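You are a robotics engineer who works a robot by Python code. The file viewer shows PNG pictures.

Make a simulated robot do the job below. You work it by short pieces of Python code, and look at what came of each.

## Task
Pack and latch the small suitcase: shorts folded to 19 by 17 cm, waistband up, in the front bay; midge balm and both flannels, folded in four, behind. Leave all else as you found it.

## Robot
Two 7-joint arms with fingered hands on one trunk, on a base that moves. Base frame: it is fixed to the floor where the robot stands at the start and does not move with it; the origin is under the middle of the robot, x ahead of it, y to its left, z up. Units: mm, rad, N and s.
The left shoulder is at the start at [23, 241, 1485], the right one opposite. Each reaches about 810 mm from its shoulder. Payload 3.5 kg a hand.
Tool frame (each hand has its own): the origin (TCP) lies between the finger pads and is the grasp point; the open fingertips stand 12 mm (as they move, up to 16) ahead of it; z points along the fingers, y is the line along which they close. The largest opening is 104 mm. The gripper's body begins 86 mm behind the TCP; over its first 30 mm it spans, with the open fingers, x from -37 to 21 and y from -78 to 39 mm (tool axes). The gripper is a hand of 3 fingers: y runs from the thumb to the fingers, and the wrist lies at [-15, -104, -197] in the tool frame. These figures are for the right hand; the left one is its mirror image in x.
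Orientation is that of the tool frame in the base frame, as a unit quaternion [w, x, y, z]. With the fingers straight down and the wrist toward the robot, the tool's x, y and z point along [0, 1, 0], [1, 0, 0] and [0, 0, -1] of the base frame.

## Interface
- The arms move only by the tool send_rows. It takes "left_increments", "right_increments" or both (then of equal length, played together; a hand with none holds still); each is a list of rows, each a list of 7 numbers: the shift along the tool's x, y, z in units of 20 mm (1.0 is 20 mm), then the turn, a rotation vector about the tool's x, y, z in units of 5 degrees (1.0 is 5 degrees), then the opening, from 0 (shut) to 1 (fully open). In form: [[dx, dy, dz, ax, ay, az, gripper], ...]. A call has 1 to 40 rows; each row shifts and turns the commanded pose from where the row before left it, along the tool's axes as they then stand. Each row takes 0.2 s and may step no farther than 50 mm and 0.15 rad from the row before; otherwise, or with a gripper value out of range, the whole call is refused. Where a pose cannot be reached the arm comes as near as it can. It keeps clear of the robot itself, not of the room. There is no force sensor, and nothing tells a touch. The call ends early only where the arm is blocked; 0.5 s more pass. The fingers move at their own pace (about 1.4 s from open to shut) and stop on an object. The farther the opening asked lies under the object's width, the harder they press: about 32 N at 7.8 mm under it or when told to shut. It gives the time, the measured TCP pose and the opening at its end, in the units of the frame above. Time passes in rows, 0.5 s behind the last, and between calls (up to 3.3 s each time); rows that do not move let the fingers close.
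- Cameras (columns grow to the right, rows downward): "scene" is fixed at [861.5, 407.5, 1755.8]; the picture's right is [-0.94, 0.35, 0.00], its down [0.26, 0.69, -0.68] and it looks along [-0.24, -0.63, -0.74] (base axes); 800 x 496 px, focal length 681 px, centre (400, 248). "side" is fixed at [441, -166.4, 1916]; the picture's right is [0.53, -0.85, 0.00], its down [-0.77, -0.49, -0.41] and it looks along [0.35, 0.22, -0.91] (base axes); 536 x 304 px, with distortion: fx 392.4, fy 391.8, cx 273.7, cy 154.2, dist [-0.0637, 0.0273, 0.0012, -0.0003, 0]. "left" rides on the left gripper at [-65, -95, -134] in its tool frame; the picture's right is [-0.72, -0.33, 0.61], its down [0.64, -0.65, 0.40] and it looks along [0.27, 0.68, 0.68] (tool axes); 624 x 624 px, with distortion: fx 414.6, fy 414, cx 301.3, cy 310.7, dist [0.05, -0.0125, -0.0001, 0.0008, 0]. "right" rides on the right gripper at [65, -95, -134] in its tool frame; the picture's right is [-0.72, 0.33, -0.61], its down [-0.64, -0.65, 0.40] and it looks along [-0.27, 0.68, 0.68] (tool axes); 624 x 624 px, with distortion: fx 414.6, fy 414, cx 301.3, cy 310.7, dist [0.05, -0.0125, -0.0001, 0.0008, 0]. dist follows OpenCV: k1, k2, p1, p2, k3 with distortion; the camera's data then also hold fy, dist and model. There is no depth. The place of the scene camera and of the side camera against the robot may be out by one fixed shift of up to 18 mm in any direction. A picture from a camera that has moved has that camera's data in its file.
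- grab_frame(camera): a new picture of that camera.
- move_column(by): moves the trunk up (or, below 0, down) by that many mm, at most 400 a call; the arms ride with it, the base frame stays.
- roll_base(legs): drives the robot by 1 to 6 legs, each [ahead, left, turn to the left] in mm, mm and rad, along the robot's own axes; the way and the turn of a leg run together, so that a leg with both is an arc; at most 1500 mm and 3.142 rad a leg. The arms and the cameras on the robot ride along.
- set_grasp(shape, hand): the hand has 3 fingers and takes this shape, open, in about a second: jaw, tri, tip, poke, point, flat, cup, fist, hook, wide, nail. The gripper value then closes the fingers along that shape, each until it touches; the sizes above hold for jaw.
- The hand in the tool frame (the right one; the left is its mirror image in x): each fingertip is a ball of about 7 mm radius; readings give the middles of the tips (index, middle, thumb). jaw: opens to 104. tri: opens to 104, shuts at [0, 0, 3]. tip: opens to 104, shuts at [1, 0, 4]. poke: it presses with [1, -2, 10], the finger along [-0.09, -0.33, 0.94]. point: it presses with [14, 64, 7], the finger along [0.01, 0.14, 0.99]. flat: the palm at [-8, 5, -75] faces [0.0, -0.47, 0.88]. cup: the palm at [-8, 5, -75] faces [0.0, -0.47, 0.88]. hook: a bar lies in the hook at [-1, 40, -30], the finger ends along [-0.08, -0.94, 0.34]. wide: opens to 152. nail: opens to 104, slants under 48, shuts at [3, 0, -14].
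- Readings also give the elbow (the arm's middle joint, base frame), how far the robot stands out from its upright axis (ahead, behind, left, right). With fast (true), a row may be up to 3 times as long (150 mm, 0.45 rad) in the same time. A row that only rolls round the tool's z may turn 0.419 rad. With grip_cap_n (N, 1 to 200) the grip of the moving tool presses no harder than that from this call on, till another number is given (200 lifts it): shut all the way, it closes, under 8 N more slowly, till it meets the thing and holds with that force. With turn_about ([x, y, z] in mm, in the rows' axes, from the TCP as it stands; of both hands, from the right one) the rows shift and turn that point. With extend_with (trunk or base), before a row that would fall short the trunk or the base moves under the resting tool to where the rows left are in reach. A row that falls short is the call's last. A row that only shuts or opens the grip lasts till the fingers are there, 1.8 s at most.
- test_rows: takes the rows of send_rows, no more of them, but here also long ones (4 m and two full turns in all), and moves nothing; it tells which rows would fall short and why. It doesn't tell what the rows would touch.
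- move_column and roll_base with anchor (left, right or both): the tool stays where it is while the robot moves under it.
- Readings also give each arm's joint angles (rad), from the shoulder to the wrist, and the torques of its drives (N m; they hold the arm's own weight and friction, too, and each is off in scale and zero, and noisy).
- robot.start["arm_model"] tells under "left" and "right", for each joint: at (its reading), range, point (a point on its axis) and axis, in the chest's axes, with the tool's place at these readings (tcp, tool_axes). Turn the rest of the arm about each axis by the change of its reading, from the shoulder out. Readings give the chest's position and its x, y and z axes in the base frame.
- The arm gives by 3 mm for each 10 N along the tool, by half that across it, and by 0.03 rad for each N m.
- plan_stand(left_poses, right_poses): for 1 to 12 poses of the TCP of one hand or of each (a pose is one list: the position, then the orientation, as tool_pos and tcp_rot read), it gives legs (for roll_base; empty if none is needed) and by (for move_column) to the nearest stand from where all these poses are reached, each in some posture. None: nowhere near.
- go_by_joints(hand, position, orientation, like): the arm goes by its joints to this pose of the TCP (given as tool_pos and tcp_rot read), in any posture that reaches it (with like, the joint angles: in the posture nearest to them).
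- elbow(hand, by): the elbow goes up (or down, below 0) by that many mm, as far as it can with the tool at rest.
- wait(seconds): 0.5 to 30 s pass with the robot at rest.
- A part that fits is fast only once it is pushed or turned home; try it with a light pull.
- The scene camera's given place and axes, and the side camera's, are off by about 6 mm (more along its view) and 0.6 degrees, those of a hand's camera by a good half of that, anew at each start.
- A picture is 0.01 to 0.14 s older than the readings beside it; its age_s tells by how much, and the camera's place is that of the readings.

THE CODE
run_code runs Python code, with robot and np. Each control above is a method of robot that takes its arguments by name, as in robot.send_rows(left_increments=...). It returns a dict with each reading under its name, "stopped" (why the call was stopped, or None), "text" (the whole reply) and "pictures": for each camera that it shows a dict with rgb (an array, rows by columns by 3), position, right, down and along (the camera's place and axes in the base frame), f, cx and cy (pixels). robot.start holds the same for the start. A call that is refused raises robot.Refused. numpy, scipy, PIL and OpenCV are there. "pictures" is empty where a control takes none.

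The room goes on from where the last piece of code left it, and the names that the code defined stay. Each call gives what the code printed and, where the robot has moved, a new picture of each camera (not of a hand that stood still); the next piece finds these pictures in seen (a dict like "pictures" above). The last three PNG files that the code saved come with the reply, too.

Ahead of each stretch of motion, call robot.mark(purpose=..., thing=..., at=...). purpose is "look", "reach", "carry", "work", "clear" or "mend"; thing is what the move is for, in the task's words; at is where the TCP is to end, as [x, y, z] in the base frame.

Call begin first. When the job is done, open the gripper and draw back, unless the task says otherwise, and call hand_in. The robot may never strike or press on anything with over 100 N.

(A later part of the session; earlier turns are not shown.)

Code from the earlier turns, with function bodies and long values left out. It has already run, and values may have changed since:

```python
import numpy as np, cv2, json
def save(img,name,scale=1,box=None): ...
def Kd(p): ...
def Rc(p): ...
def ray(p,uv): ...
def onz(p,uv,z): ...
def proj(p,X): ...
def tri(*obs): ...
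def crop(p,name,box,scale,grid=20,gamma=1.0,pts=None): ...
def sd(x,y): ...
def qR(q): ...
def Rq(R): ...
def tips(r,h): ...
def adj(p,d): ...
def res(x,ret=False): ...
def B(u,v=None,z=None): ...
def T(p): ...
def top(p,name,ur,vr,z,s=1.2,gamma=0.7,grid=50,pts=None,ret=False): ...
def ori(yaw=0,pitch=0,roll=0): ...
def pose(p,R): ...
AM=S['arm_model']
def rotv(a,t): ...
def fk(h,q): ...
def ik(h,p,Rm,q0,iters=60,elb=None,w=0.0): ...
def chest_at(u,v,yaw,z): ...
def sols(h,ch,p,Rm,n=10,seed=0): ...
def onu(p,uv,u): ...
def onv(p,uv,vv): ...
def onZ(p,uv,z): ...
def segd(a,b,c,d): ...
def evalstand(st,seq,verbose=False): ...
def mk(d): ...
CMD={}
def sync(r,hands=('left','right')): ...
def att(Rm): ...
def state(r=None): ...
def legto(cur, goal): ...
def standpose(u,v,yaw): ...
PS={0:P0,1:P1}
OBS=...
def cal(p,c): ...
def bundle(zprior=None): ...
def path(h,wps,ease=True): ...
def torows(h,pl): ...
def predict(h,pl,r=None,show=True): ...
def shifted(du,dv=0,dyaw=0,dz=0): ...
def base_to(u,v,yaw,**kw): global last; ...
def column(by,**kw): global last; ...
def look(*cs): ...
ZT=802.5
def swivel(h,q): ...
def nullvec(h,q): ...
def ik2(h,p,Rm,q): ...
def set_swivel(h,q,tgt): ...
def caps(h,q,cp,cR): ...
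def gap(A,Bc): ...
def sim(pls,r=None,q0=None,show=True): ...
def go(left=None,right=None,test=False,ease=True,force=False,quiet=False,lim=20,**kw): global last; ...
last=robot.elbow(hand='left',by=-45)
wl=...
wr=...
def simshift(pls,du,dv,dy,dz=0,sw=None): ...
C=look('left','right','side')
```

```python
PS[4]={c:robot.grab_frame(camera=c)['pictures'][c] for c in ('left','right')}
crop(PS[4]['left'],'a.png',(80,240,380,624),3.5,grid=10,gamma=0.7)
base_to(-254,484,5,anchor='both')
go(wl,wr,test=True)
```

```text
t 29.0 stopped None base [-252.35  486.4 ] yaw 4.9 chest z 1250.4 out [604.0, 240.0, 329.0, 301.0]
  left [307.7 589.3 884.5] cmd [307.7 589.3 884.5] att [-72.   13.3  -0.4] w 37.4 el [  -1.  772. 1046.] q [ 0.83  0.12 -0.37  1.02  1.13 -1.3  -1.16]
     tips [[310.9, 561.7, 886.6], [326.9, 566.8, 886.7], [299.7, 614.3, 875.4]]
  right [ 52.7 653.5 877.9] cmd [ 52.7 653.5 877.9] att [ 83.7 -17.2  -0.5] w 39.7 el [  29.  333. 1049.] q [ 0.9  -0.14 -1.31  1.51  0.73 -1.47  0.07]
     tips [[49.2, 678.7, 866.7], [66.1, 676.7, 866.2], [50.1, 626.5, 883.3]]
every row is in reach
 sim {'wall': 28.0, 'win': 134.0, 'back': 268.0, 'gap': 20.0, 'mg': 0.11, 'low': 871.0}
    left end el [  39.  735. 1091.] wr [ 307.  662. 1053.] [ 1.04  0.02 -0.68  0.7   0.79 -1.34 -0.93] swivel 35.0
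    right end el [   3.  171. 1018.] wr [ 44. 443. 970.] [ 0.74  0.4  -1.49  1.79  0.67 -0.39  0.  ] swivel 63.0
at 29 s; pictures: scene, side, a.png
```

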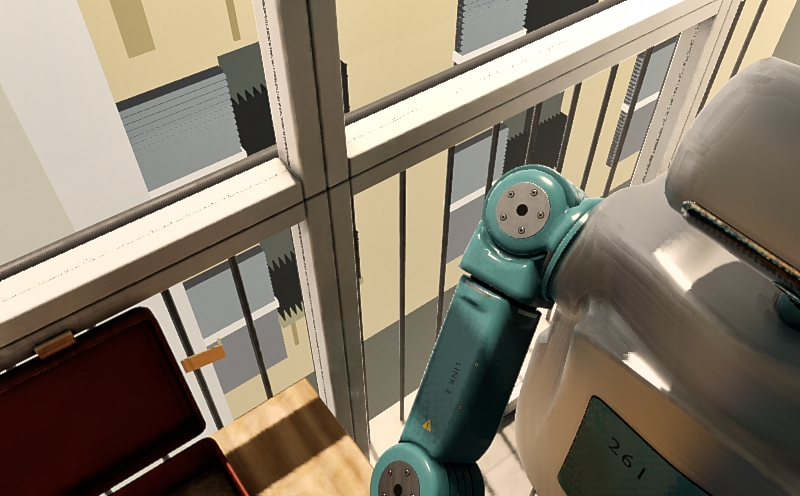

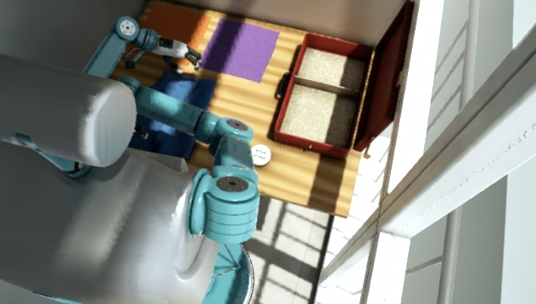

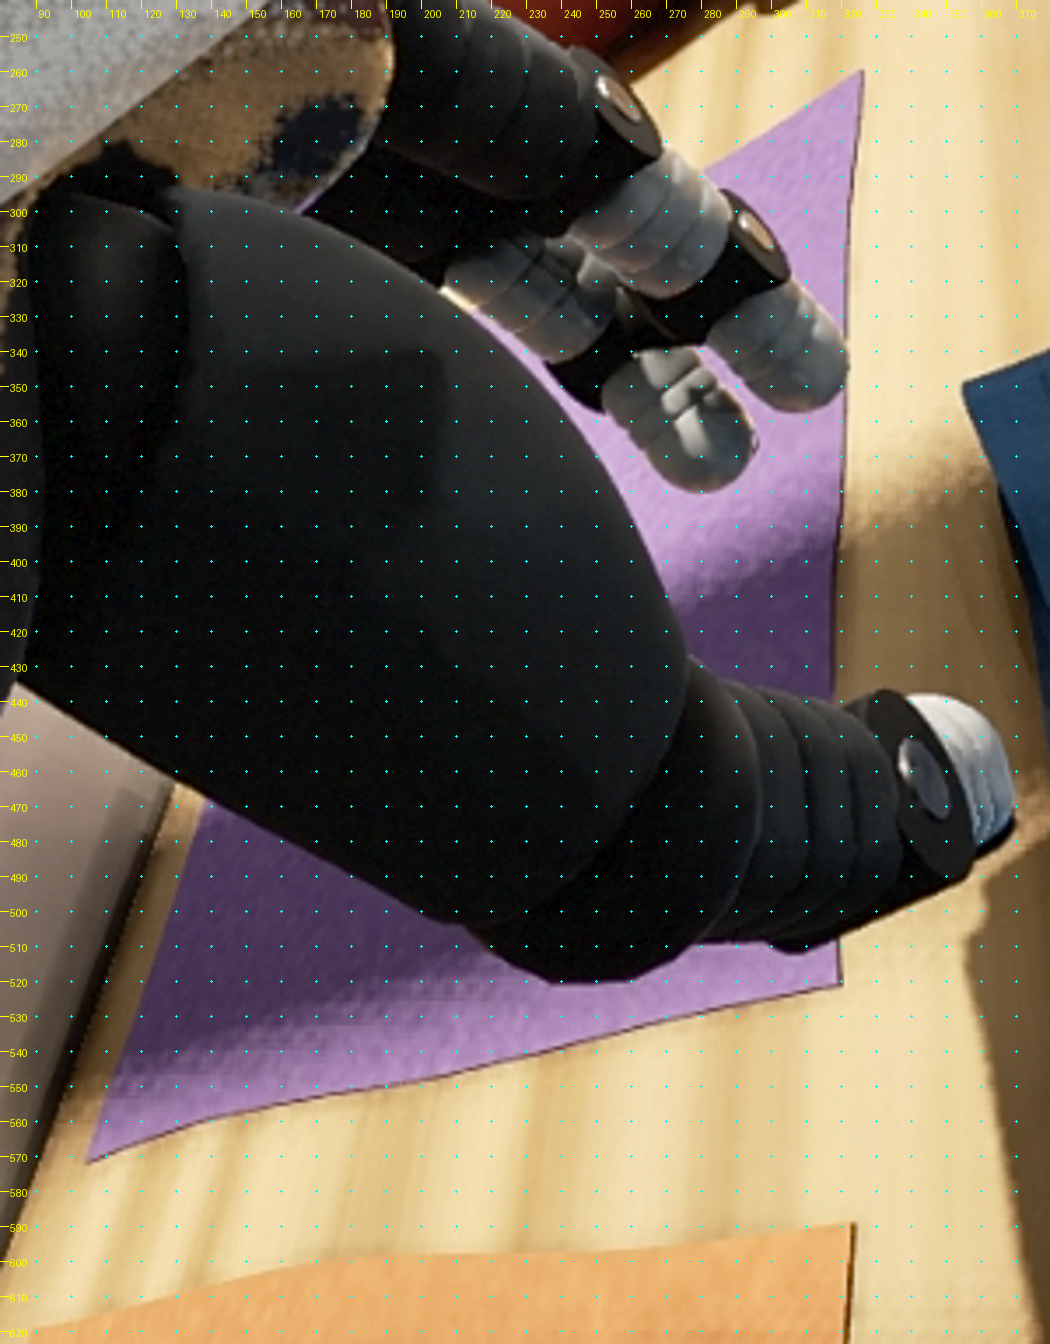

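```python
OBS['p1'][1].extend([(4,'left',(326,259.5)),(3,'left',(231.7,219))])
OBS['p4'][1].append((4,'left',(319.5,520.7)))
OBS['p3'][1].append((4,'left',(104.3,571.7)))
OBS['o1'][1].append((4,'left',(323.3,588.7)))
ZT=bundle((803,0.7))
robot.mark(purpose='reach',thing='shorts',at=B([45,754,812]).tolist())
go([(6,[303,686,845],(-58,0),0.43)],[(6,[45,752,845],(80,0),0.43)])
C=look('left','right','side')
top(C['right'],'c.png',(-30,380),(540,900),ZT+5,s=2.6,gamma=0.5)
top(C['left'],'a.png',(130,400),(440,800),ZT+6,s=3,gamma=0.5)
```

```text
cost 38.914720810711835 zt 802.1680052522279 +- 0.5540749710468263
[[-1.8  -0.48  8.57 -0.09 -0.29 -0.08]
 [ 0.61 -0.62 -3.    0.3  -0.09  0.3 ]
 [ 0.18  1.38 -3.95  0.33  0.06  0.06]
 [-0.98  1.46  3.93  0.1   0.05 -0.14]] [ -2.24  -9.01 -12.41]
balm [106.8 293.  826.2]
stud [164.2 151.9 848.5]
tc [ -0.3  -3.6 801.8]
p1 [368.  371.7 803.4]
p2 [600.3 368.  803.2]
p3 [603.5 595.  802.9]
p4 [372.4 600.1 802.7]
o2 [601.  626.3 803.2]
o1 [369.4 632.1 803.2]
o3 [604.  856.3 803.2]
o4 [373.2 860.6 803.2]
w1 [325.5 515.1 813.4]
w2 [328.1 758.9 814.9]
h1 [ 30.5 439.4 812.1]
hasp [111.   11.  979.9]
win [ -89.2  -26.  1140.5]
h2 [ 31.8 613.5 809.4]
t 31.4 stopped None base [-252.49  486.96] yaw 4.9 chest z 1249.9 out [619.0, 240.0, 371.0, 304.0]
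  left [303.5 687.2 845.5] cmd [303. 686. 845.] att [-58.2  -0.    0. ] w 42.0 el [ -18.  808. 1037.] q [ 0.78  0.25 -0.39  1.09  0.94 -1.28 -0.93]
     tips [[313.3, 660.0, 841.9], [327.5, 668.1, 842.1], [287.3, 712.9, 843.3]]
  right [ 45.9 750.9 845.3] cmd [ 45. 752. 845.] att [79.9 -0.2  0. ] w 43.8 el [  28.  369. 1061.] q [ 0.95 -0.24 -1.53  1.28  0.7  -0.94  0.25]
     tips [[45.0, 780.9, 841.5], [61.5, 777.6, 841.0], [41.7, 721.6, 842.5]]
at 31 s; pictures: scene, right, left, side, c.png, a.png
```

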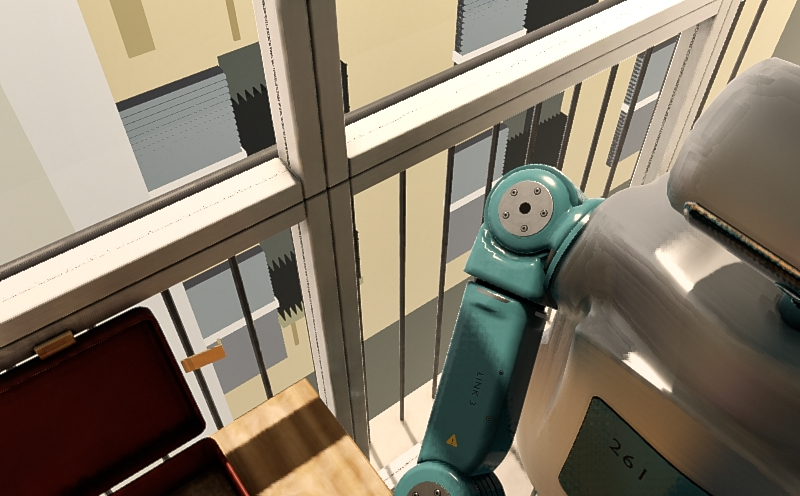

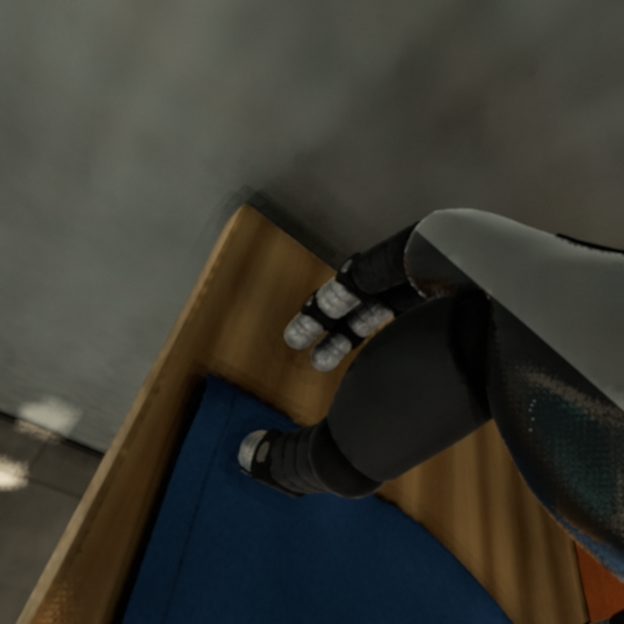

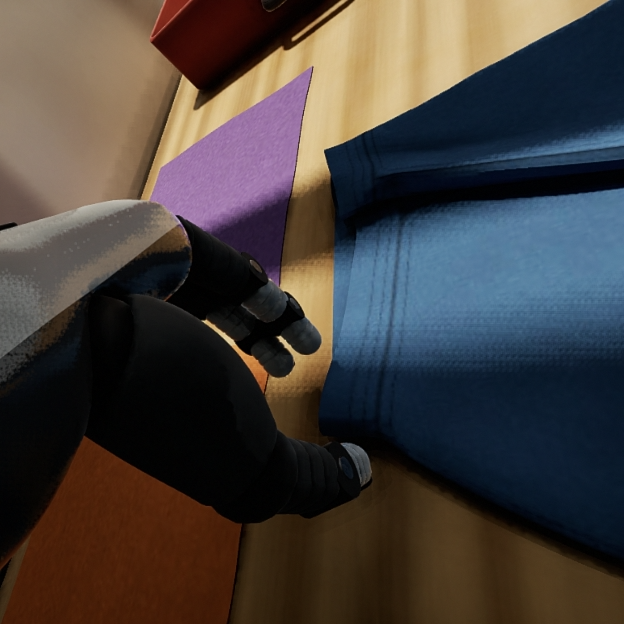

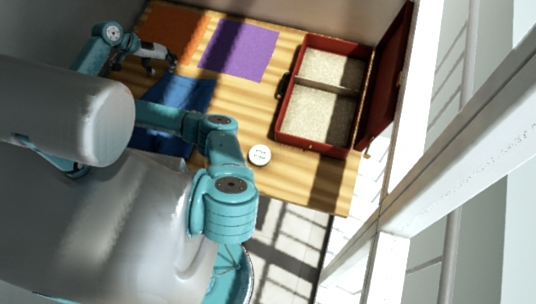

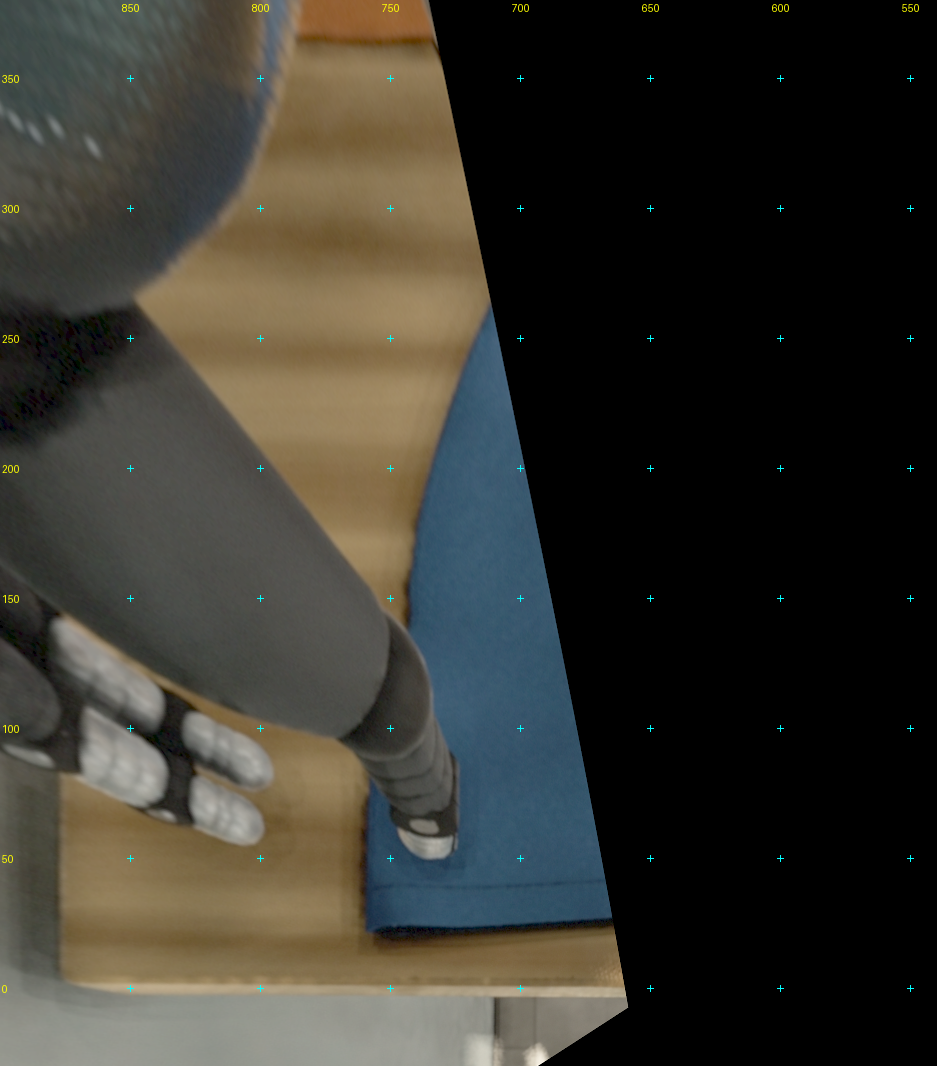

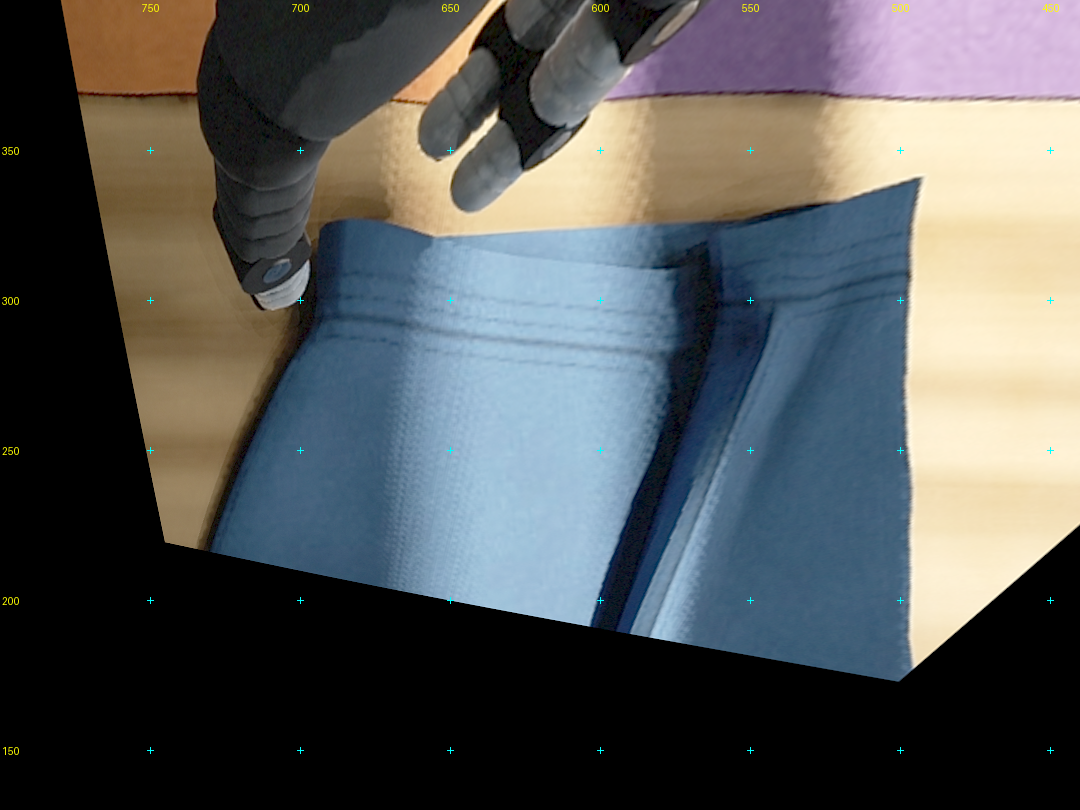

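```python
go([(3,[297,684,820],(-62,0),None),(2,[297,684,812],None,None)],[(3,[45,750,820],None,None),(2,[45,750,811.5],None,None)])
robot.mark(purpose='work',thing='shorts',at=B([47,630,834]).tolist())
go([(1,None,None,0.0),(1,None,None,None)],[(1,None,None,0.0),(1,None,None,None)])
go([(3,[297,679,832],None,None),(3,[298,664,846],(-66,-6),None)],[(3,[45,738,846],None,None),(3,[47,695,870],(82,6),None)])
C=look('left','right','side')
top(C['side'],'b.png',(-30,380),(440,900),ZT+10,s=2.4)
```

```text
t 32.8 stopped None base [-252.49  486.96] yaw 4.9 chest z 1250.3 out [609.0, 240.0, 362.0, 305.0]
  left [296.5 684.1 814.4] cmd [297. 684. 812.] att [-61.9   0.4  -0. ] w 42.6 el [ -19.  803. 1035.] q [ 0.78  0.23 -0.4   0.97  0.98 -1.23 -1.08]
     tips [[304.5, 656.2, 811.0], [319.3, 663.4, 811.2], [282.1, 710.7, 812.0]]
  right [ 44.2 750.1 813.4] cmd [ 45.  750.  811.5] att [79.9 -0.2 -0.1] w 44.4 el [  16.  369. 1050.] q [ 0.91 -0.26 -1.56  1.19  0.69 -0.86  0.2 ]
     tips [[43.3, 780.1, 809.6], [59.8, 776.8, 809.1], [40.0, 720.8, 810.6]]
t 34.6 stopped None base [-252.49  486.96] yaw 4.9 chest z 1250.1 out [603.0, 240.0, 362.0, 305.0]
  left [296.3 682.  815.1] cmd [297. 684. 812.] att [-61.9   0.4  -0. ] w 0.0 el [ -16.  804. 1034.] q [ 0.78  0.22 -0.4   0.97  0.98 -1.23 -1.07]
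     tips [[294.1, 673.7, 810.0], [308.7, 682.2, 810.3], [292.2, 692.4, 810.6]]
  right [ 45.4 750.5 813.9] cmd [ 45.  750.  811.5] att [79.9 -0.2 -0.1] w 2.6 el [  15.  368. 1056.] q [ 0.91 -0.26 -1.56  1.19  0.69 -0.86  0.21]
     tips [[40.8, 756.9, 811.0], [58.4, 755.3, 808.9], [43.6, 732.4, 811.1]]
t 36.5 stopped None base [-252.49  486.96] yaw 4.9 chest z 1249.8 out [606.0, 240.0, 355.0, 296.0]
  left [296.5 664.  846.1] cmd [298. 664. 846.] att [-65.7  -5.5  -0. ] w 0.0 el [  -1.  791. 1052.] q [ 0.86  0.2  -0.48  1.02  0.91 -1.35 -0.97]
     tips [[292.5, 656.7, 840.8], [306.1, 666.8, 841.5], [294.0, 672.2, 842.9]]
  right [ 47.2 697.  870.5] cmd [ 47. 695. 870.] att [82.1  6.1 -0.2] w 0.0 el [  46.  289. 1054.] q [ 0.95  0.02 -1.51  1.64  0.67 -0.92  0.28]
     tips [[41.3, 698.6, 867.2], [57.7, 693.7, 867.3], [48.2, 690.2, 867.5]]
at 36 s; pictures: scene, right, left, side, b.png
```

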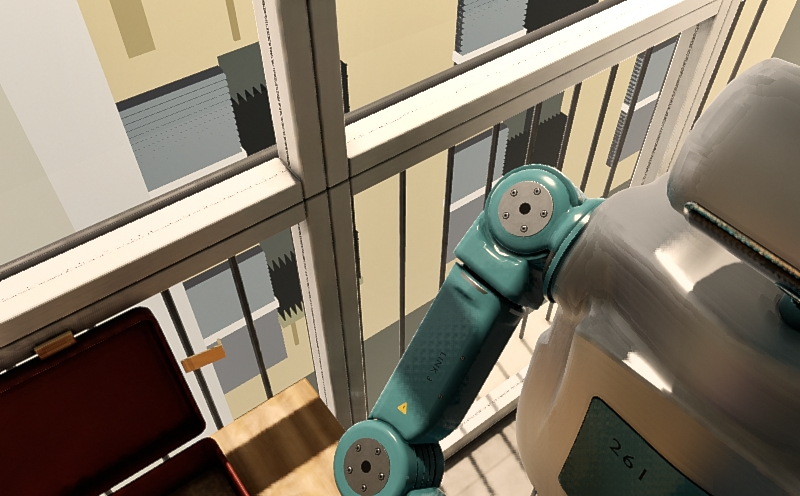

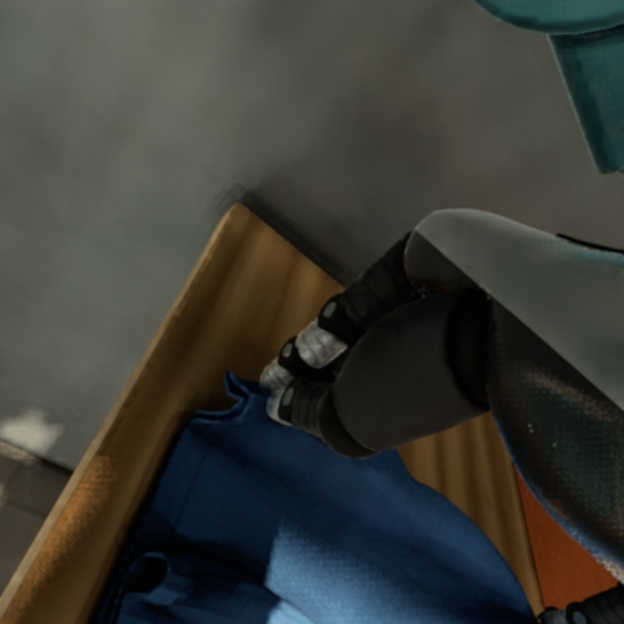

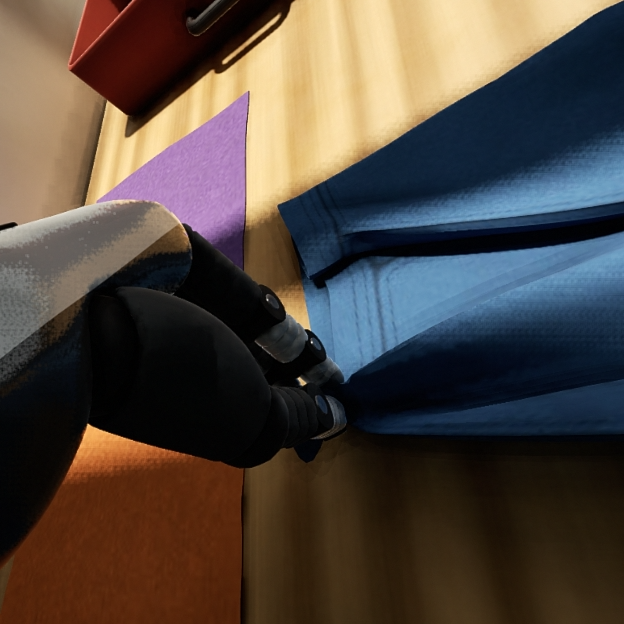

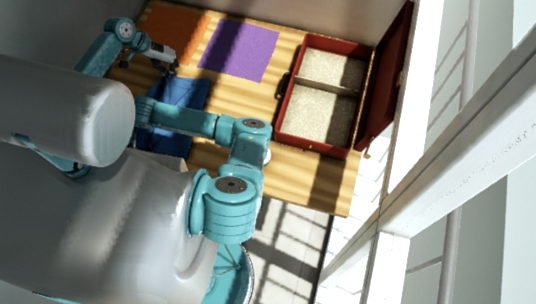

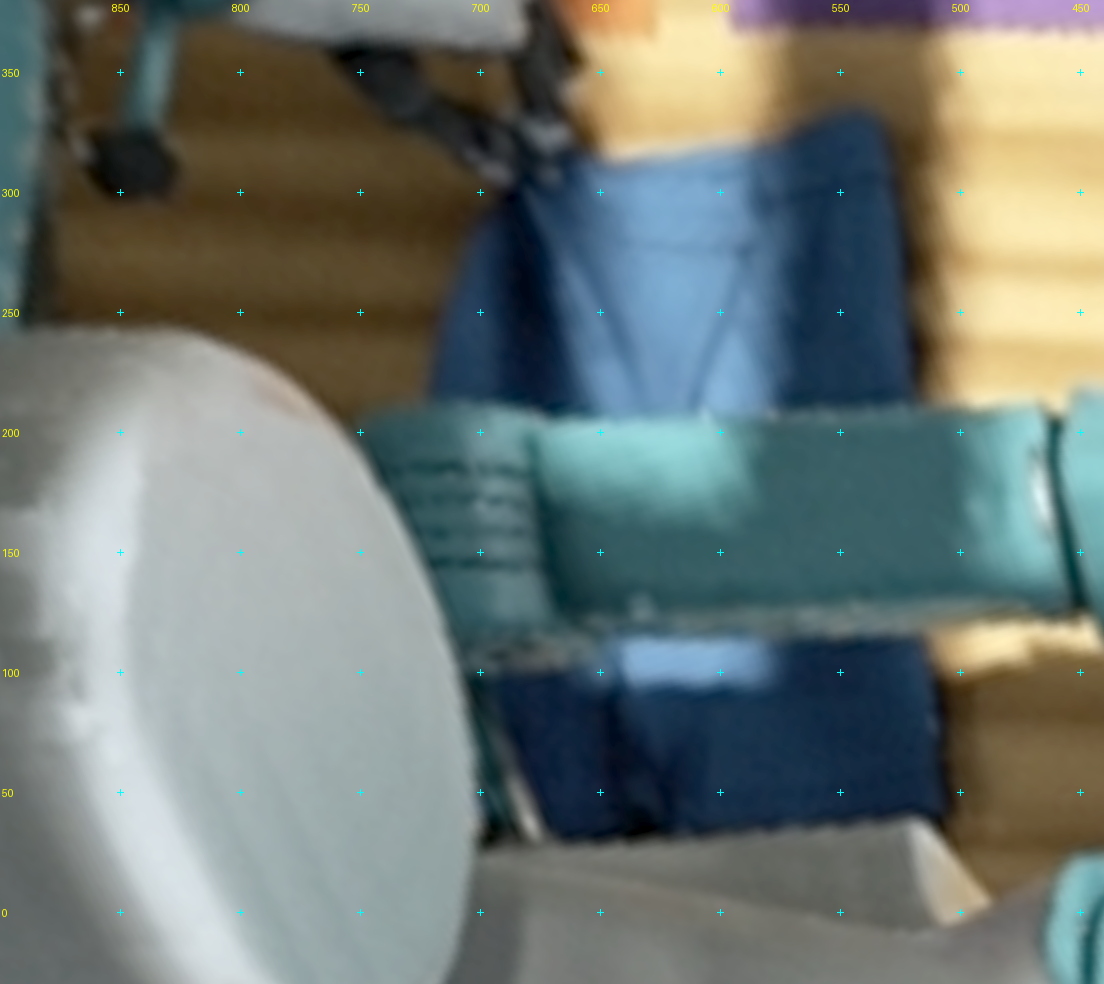

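```python
go([(3,[298,651,843],(-70,-18),None),(3,[299,643,832],(-74,-32),None)],[(3,[48,655,864],(84,17),None),(3,[50,626,838],(86,30),None)])
C=look('left','right','side')
top(C['side'],'b.png',(-30,380),(440,900),ZT+10,s=2.4)
```

```text
t 38.3 stopped None base [-252.49  486.96] yaw 4.9 chest z 1249.8 out [628.0, 240.0, 299.0, 393.0]
  left [298.2 642.8 831.6] cmd [299. 643. 832.] att [-73.9 -31.8   0.4] w 0.0 el [  50.  704. 1117.] q [ 1.15 -0.1  -0.74  0.46  0.66 -1.37 -0.99]
     tips [[292.4, 638.9, 824.6], [308.8, 645.9, 827.5], [297.1, 651.6, 833.1]]
  right [ 51.3 625.4 836.9] cmd [ 50. 626. 838.] att [86.2 30.1 -0.2] w 0.0 el [  15.  168. 1031.] q [ 0.82  0.41 -1.6   1.74  0.69 -0.2   0.05]
     tips [[46.3, 623.3, 834.1], [62.1, 626.7, 834.7], [54.0, 625.5, 839.1]]
at 38 s; pictures: scene, right, left, side, b.png
```

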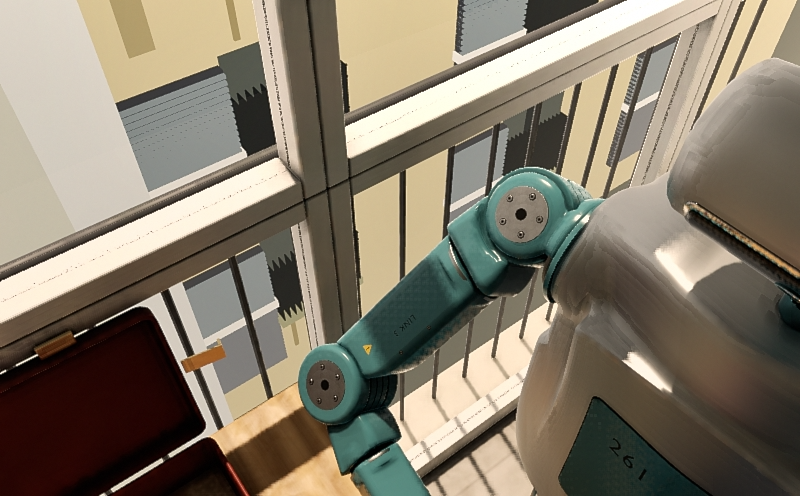

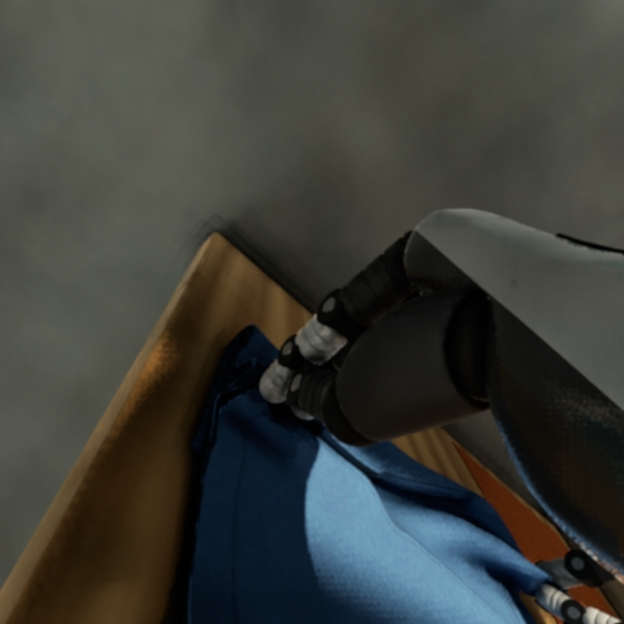

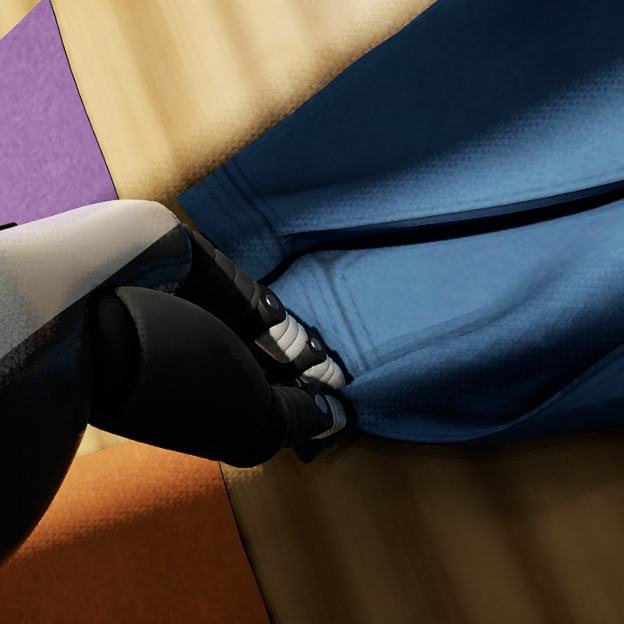

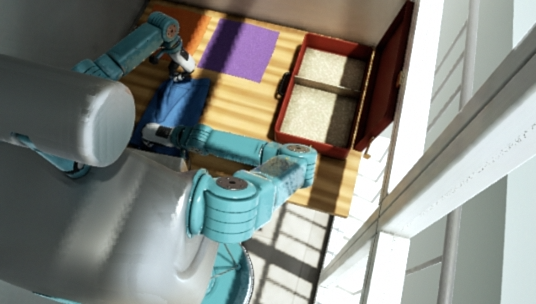

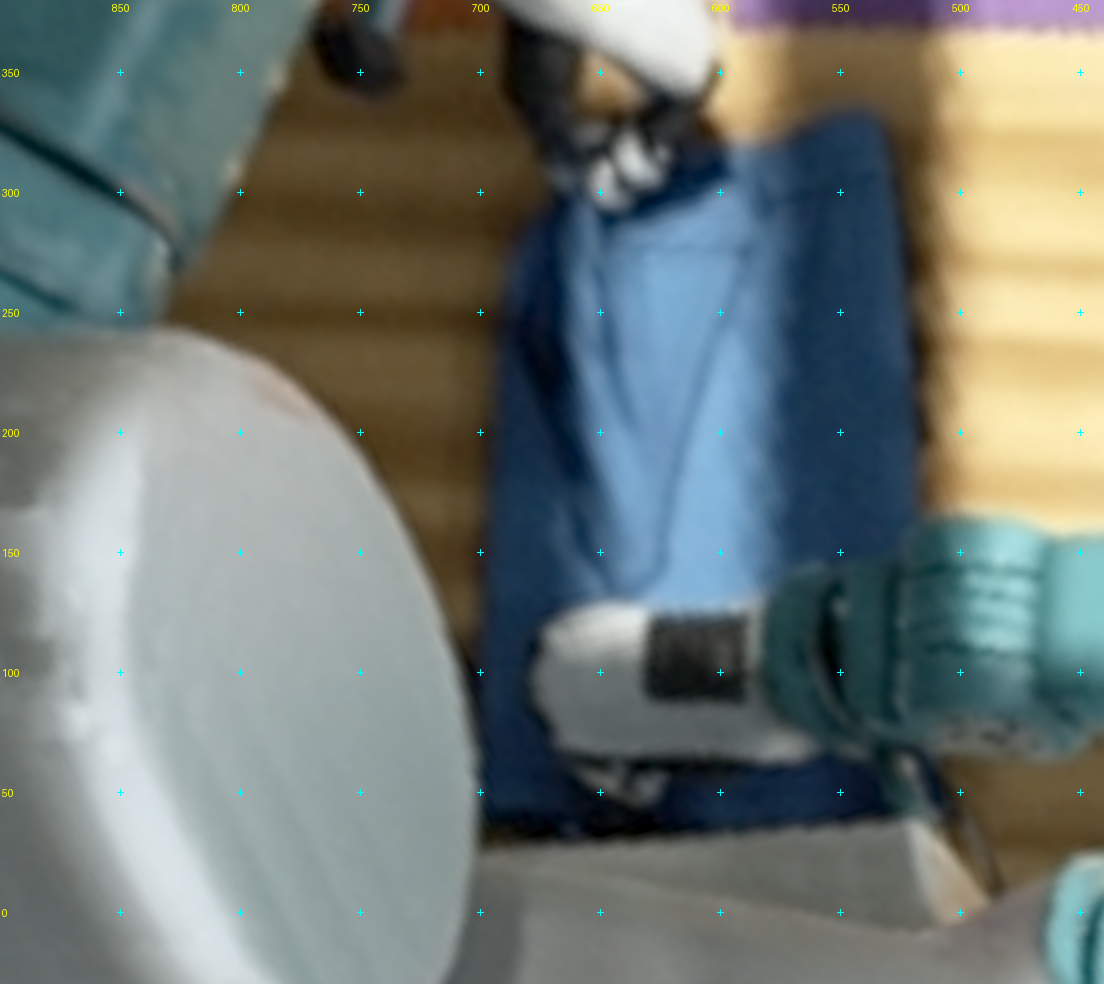

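```python
crop(C['right'],'a.png',(170,280,624,624),3.2,grid=20,gamma=0.45)
crop(C['left'],'b.png',(160,100,624,500),3,grid=20,gamma=0.45)
print(last['right_fingertips'],last['left_fingertips'])
top(C['right'],'c.png',(-30,380),(540,800),ZT+15,s=3,gamma=0.45)
```

```text
[[4.9, -3.5, 1.2], [-10.6, 0.7, 3.0], [-2.7, 1.4, -1.7]] [[-6.7, 5.5, 4.8], [11.0, 2.1, 3.6], [1.3, -8.3, 3.4]]
at 38 s; pictures: a.png, b.png, c.png
```

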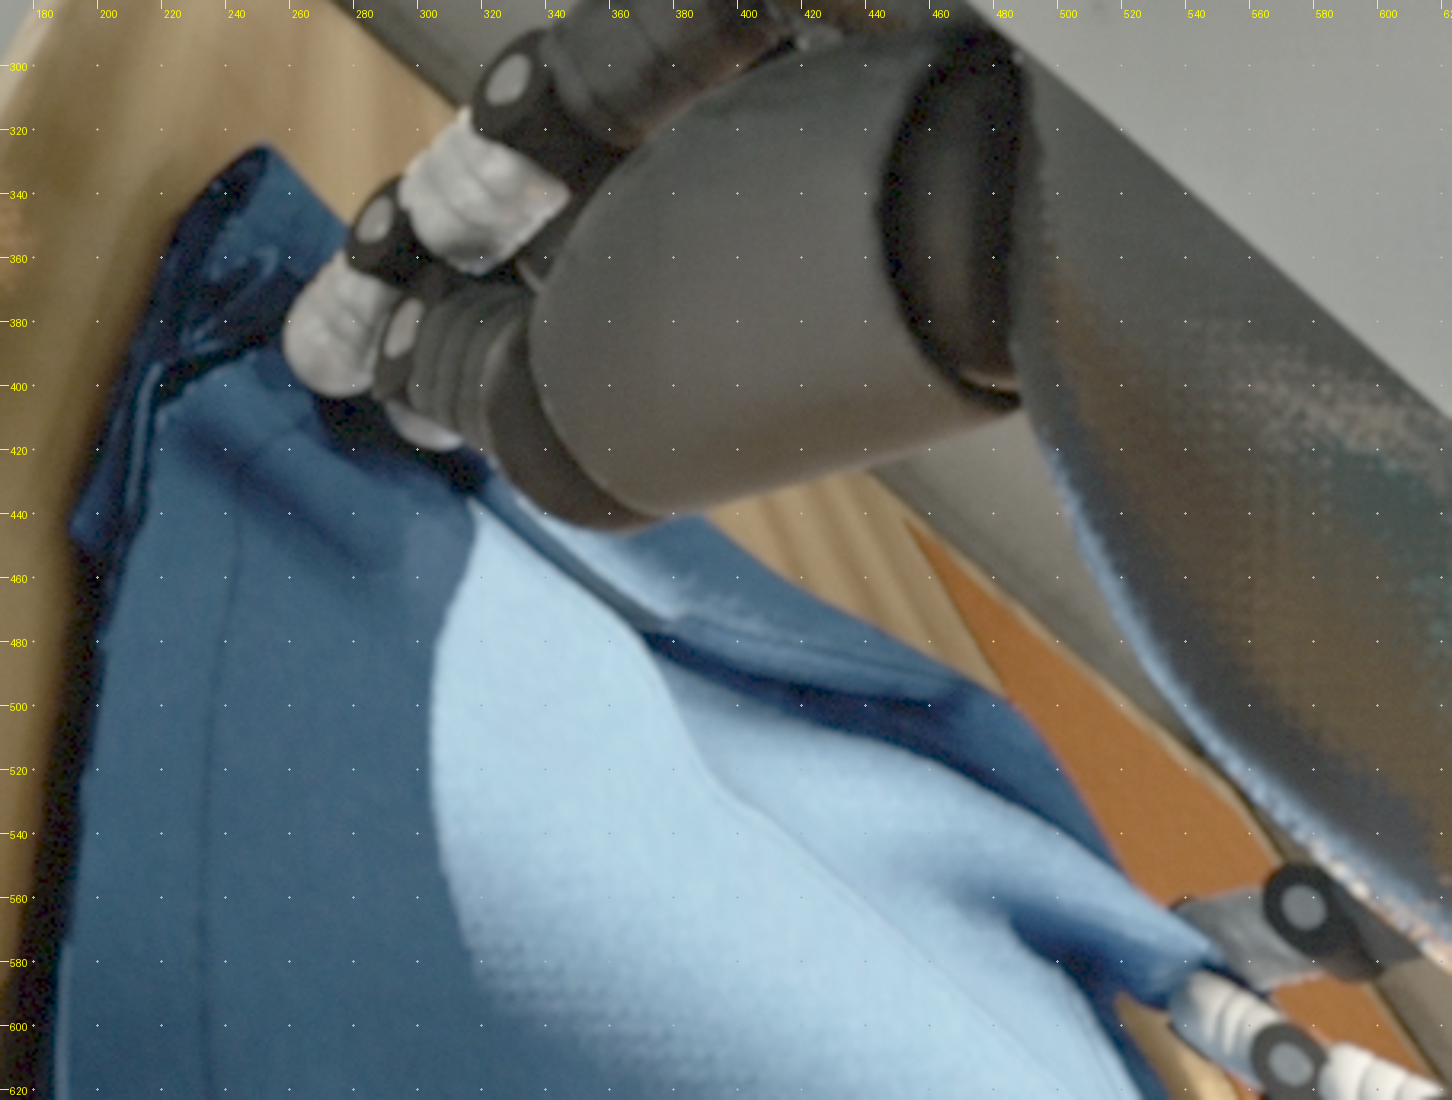

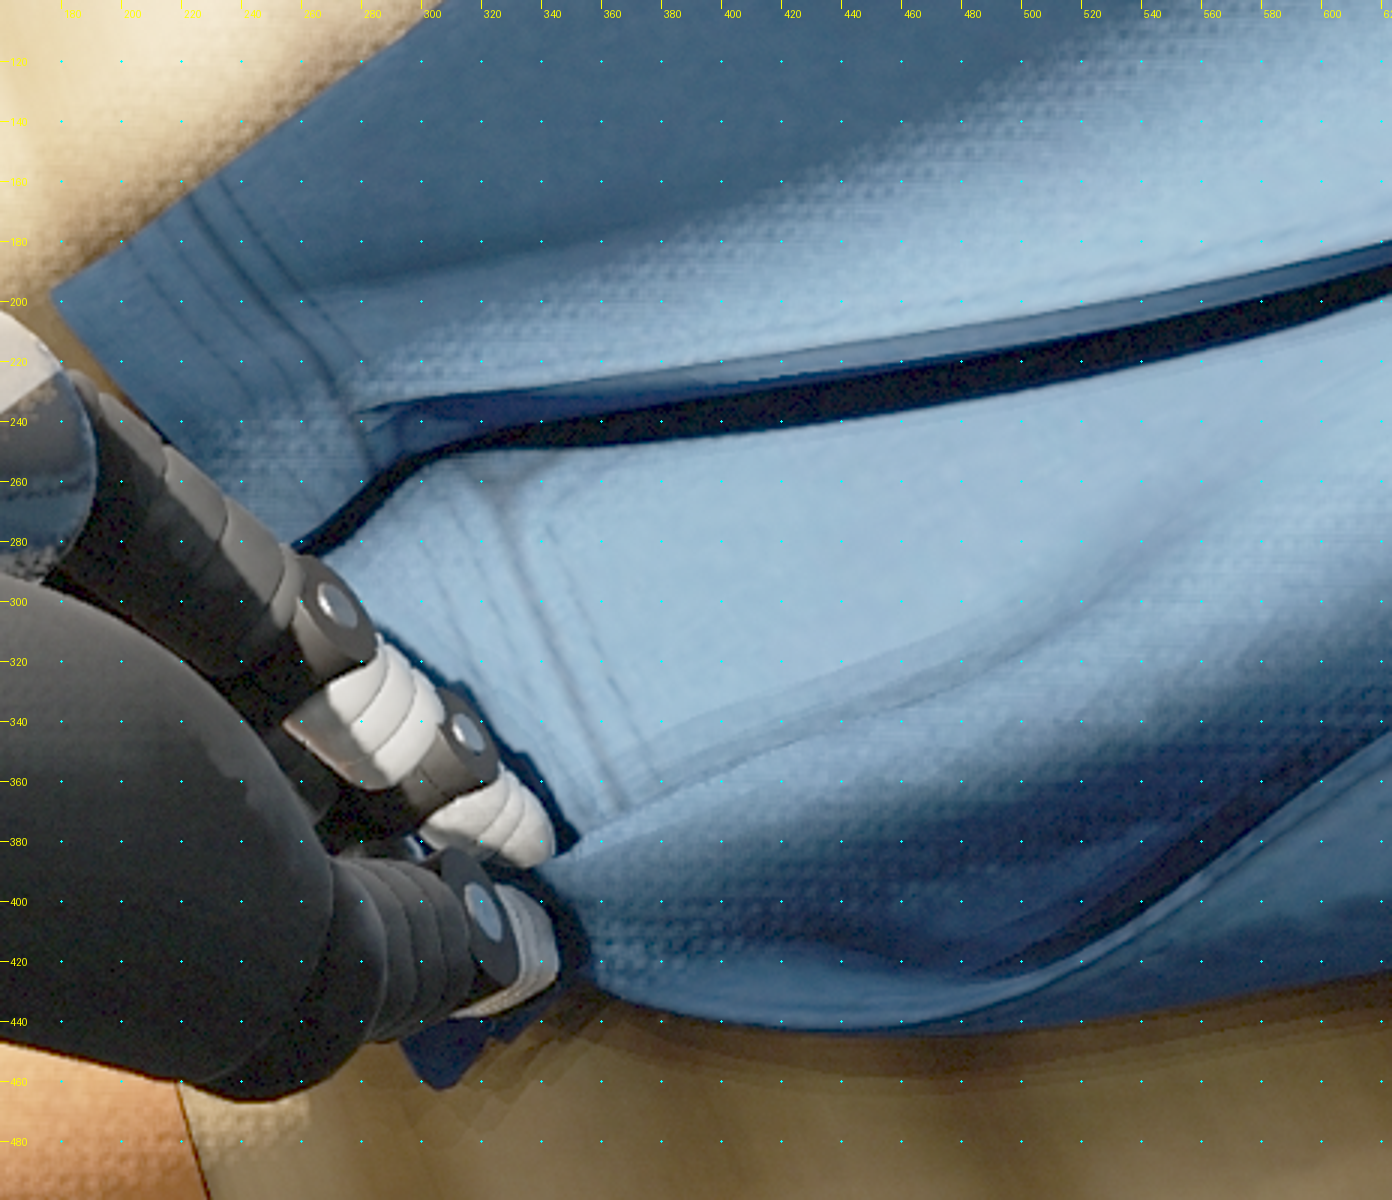

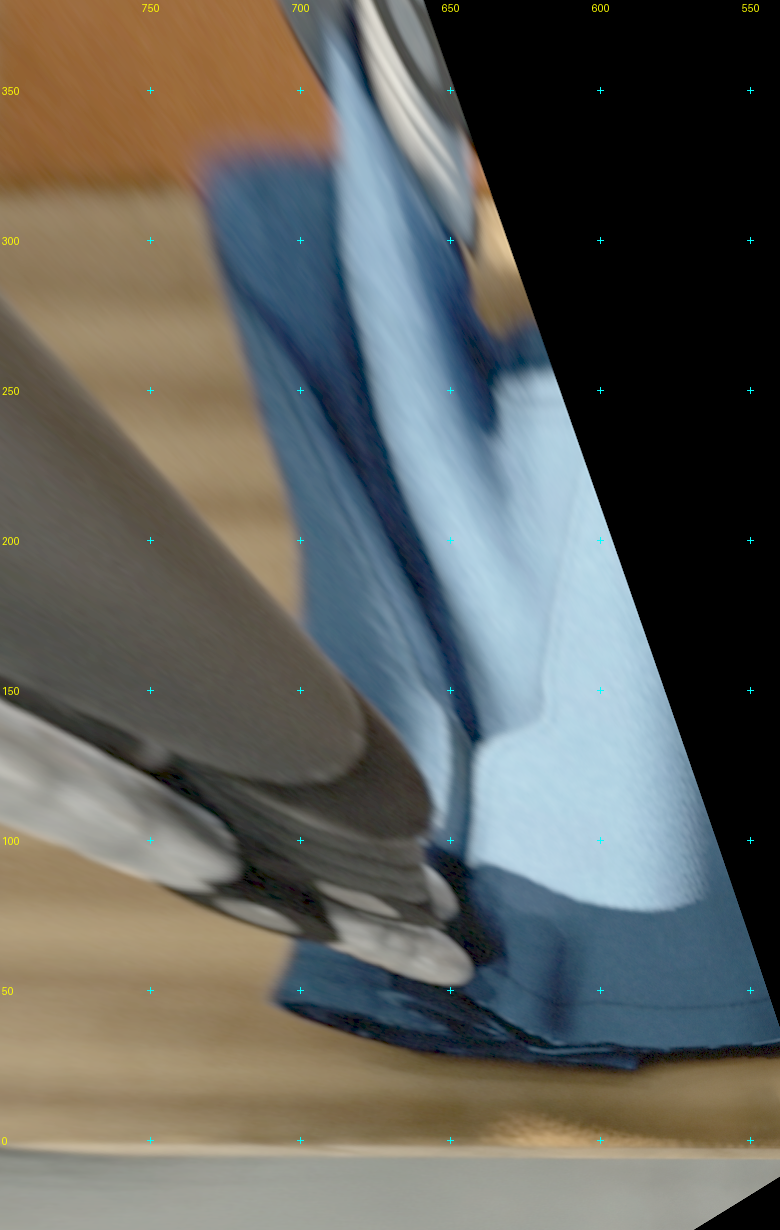

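```python
robot.mark(purpose='mend',thing='shorts',at=B([55,655,820]).tolist())
go(None,[(6,[55,655,858],(85,0),0.4)])
C=look('left','right','side')
crop(C['right'],'a.png',(100,280,624,624),2.8,grid=20,gamma=0.45)
top(C['right'],'c.png',(-30,330),(540,800),ZT+15,s=3.3,gamma=0.45)
```

```text
t 39.9 stopped None base [-252.49  486.96] yaw 4.9 chest z 1249.8 out [628.0, 240.0, 299.0, 304.0]
  left [298.1 642.6 831.6] cmd [299. 643. 832.] att [-73.9 -31.8   0.4] w 0.0 el [  50.  704. 1117.] q [ 1.15 -0.1  -0.74  0.46  0.66 -1.37 -0.99]
     tips [[292.3, 638.7, 824.6], [308.7, 645.7, 827.5], [296.9, 651.5, 833.1]]
  right [ 55.8 655.3 857.5] cmd [ 55. 655. 858.] att [84.8 -0.  -0.2] w 39.7 el [  62.  271. 1067.] q [ 1.02  0.09 -1.56  1.68  0.8  -0.96  0.22]
     tips [[52.3, 683.7, 853.5], [69.4, 682.0, 853.5], [54.4, 627.4, 855.4]]
at 40 s; pictures: scene, right, side, a.png, c.png
```

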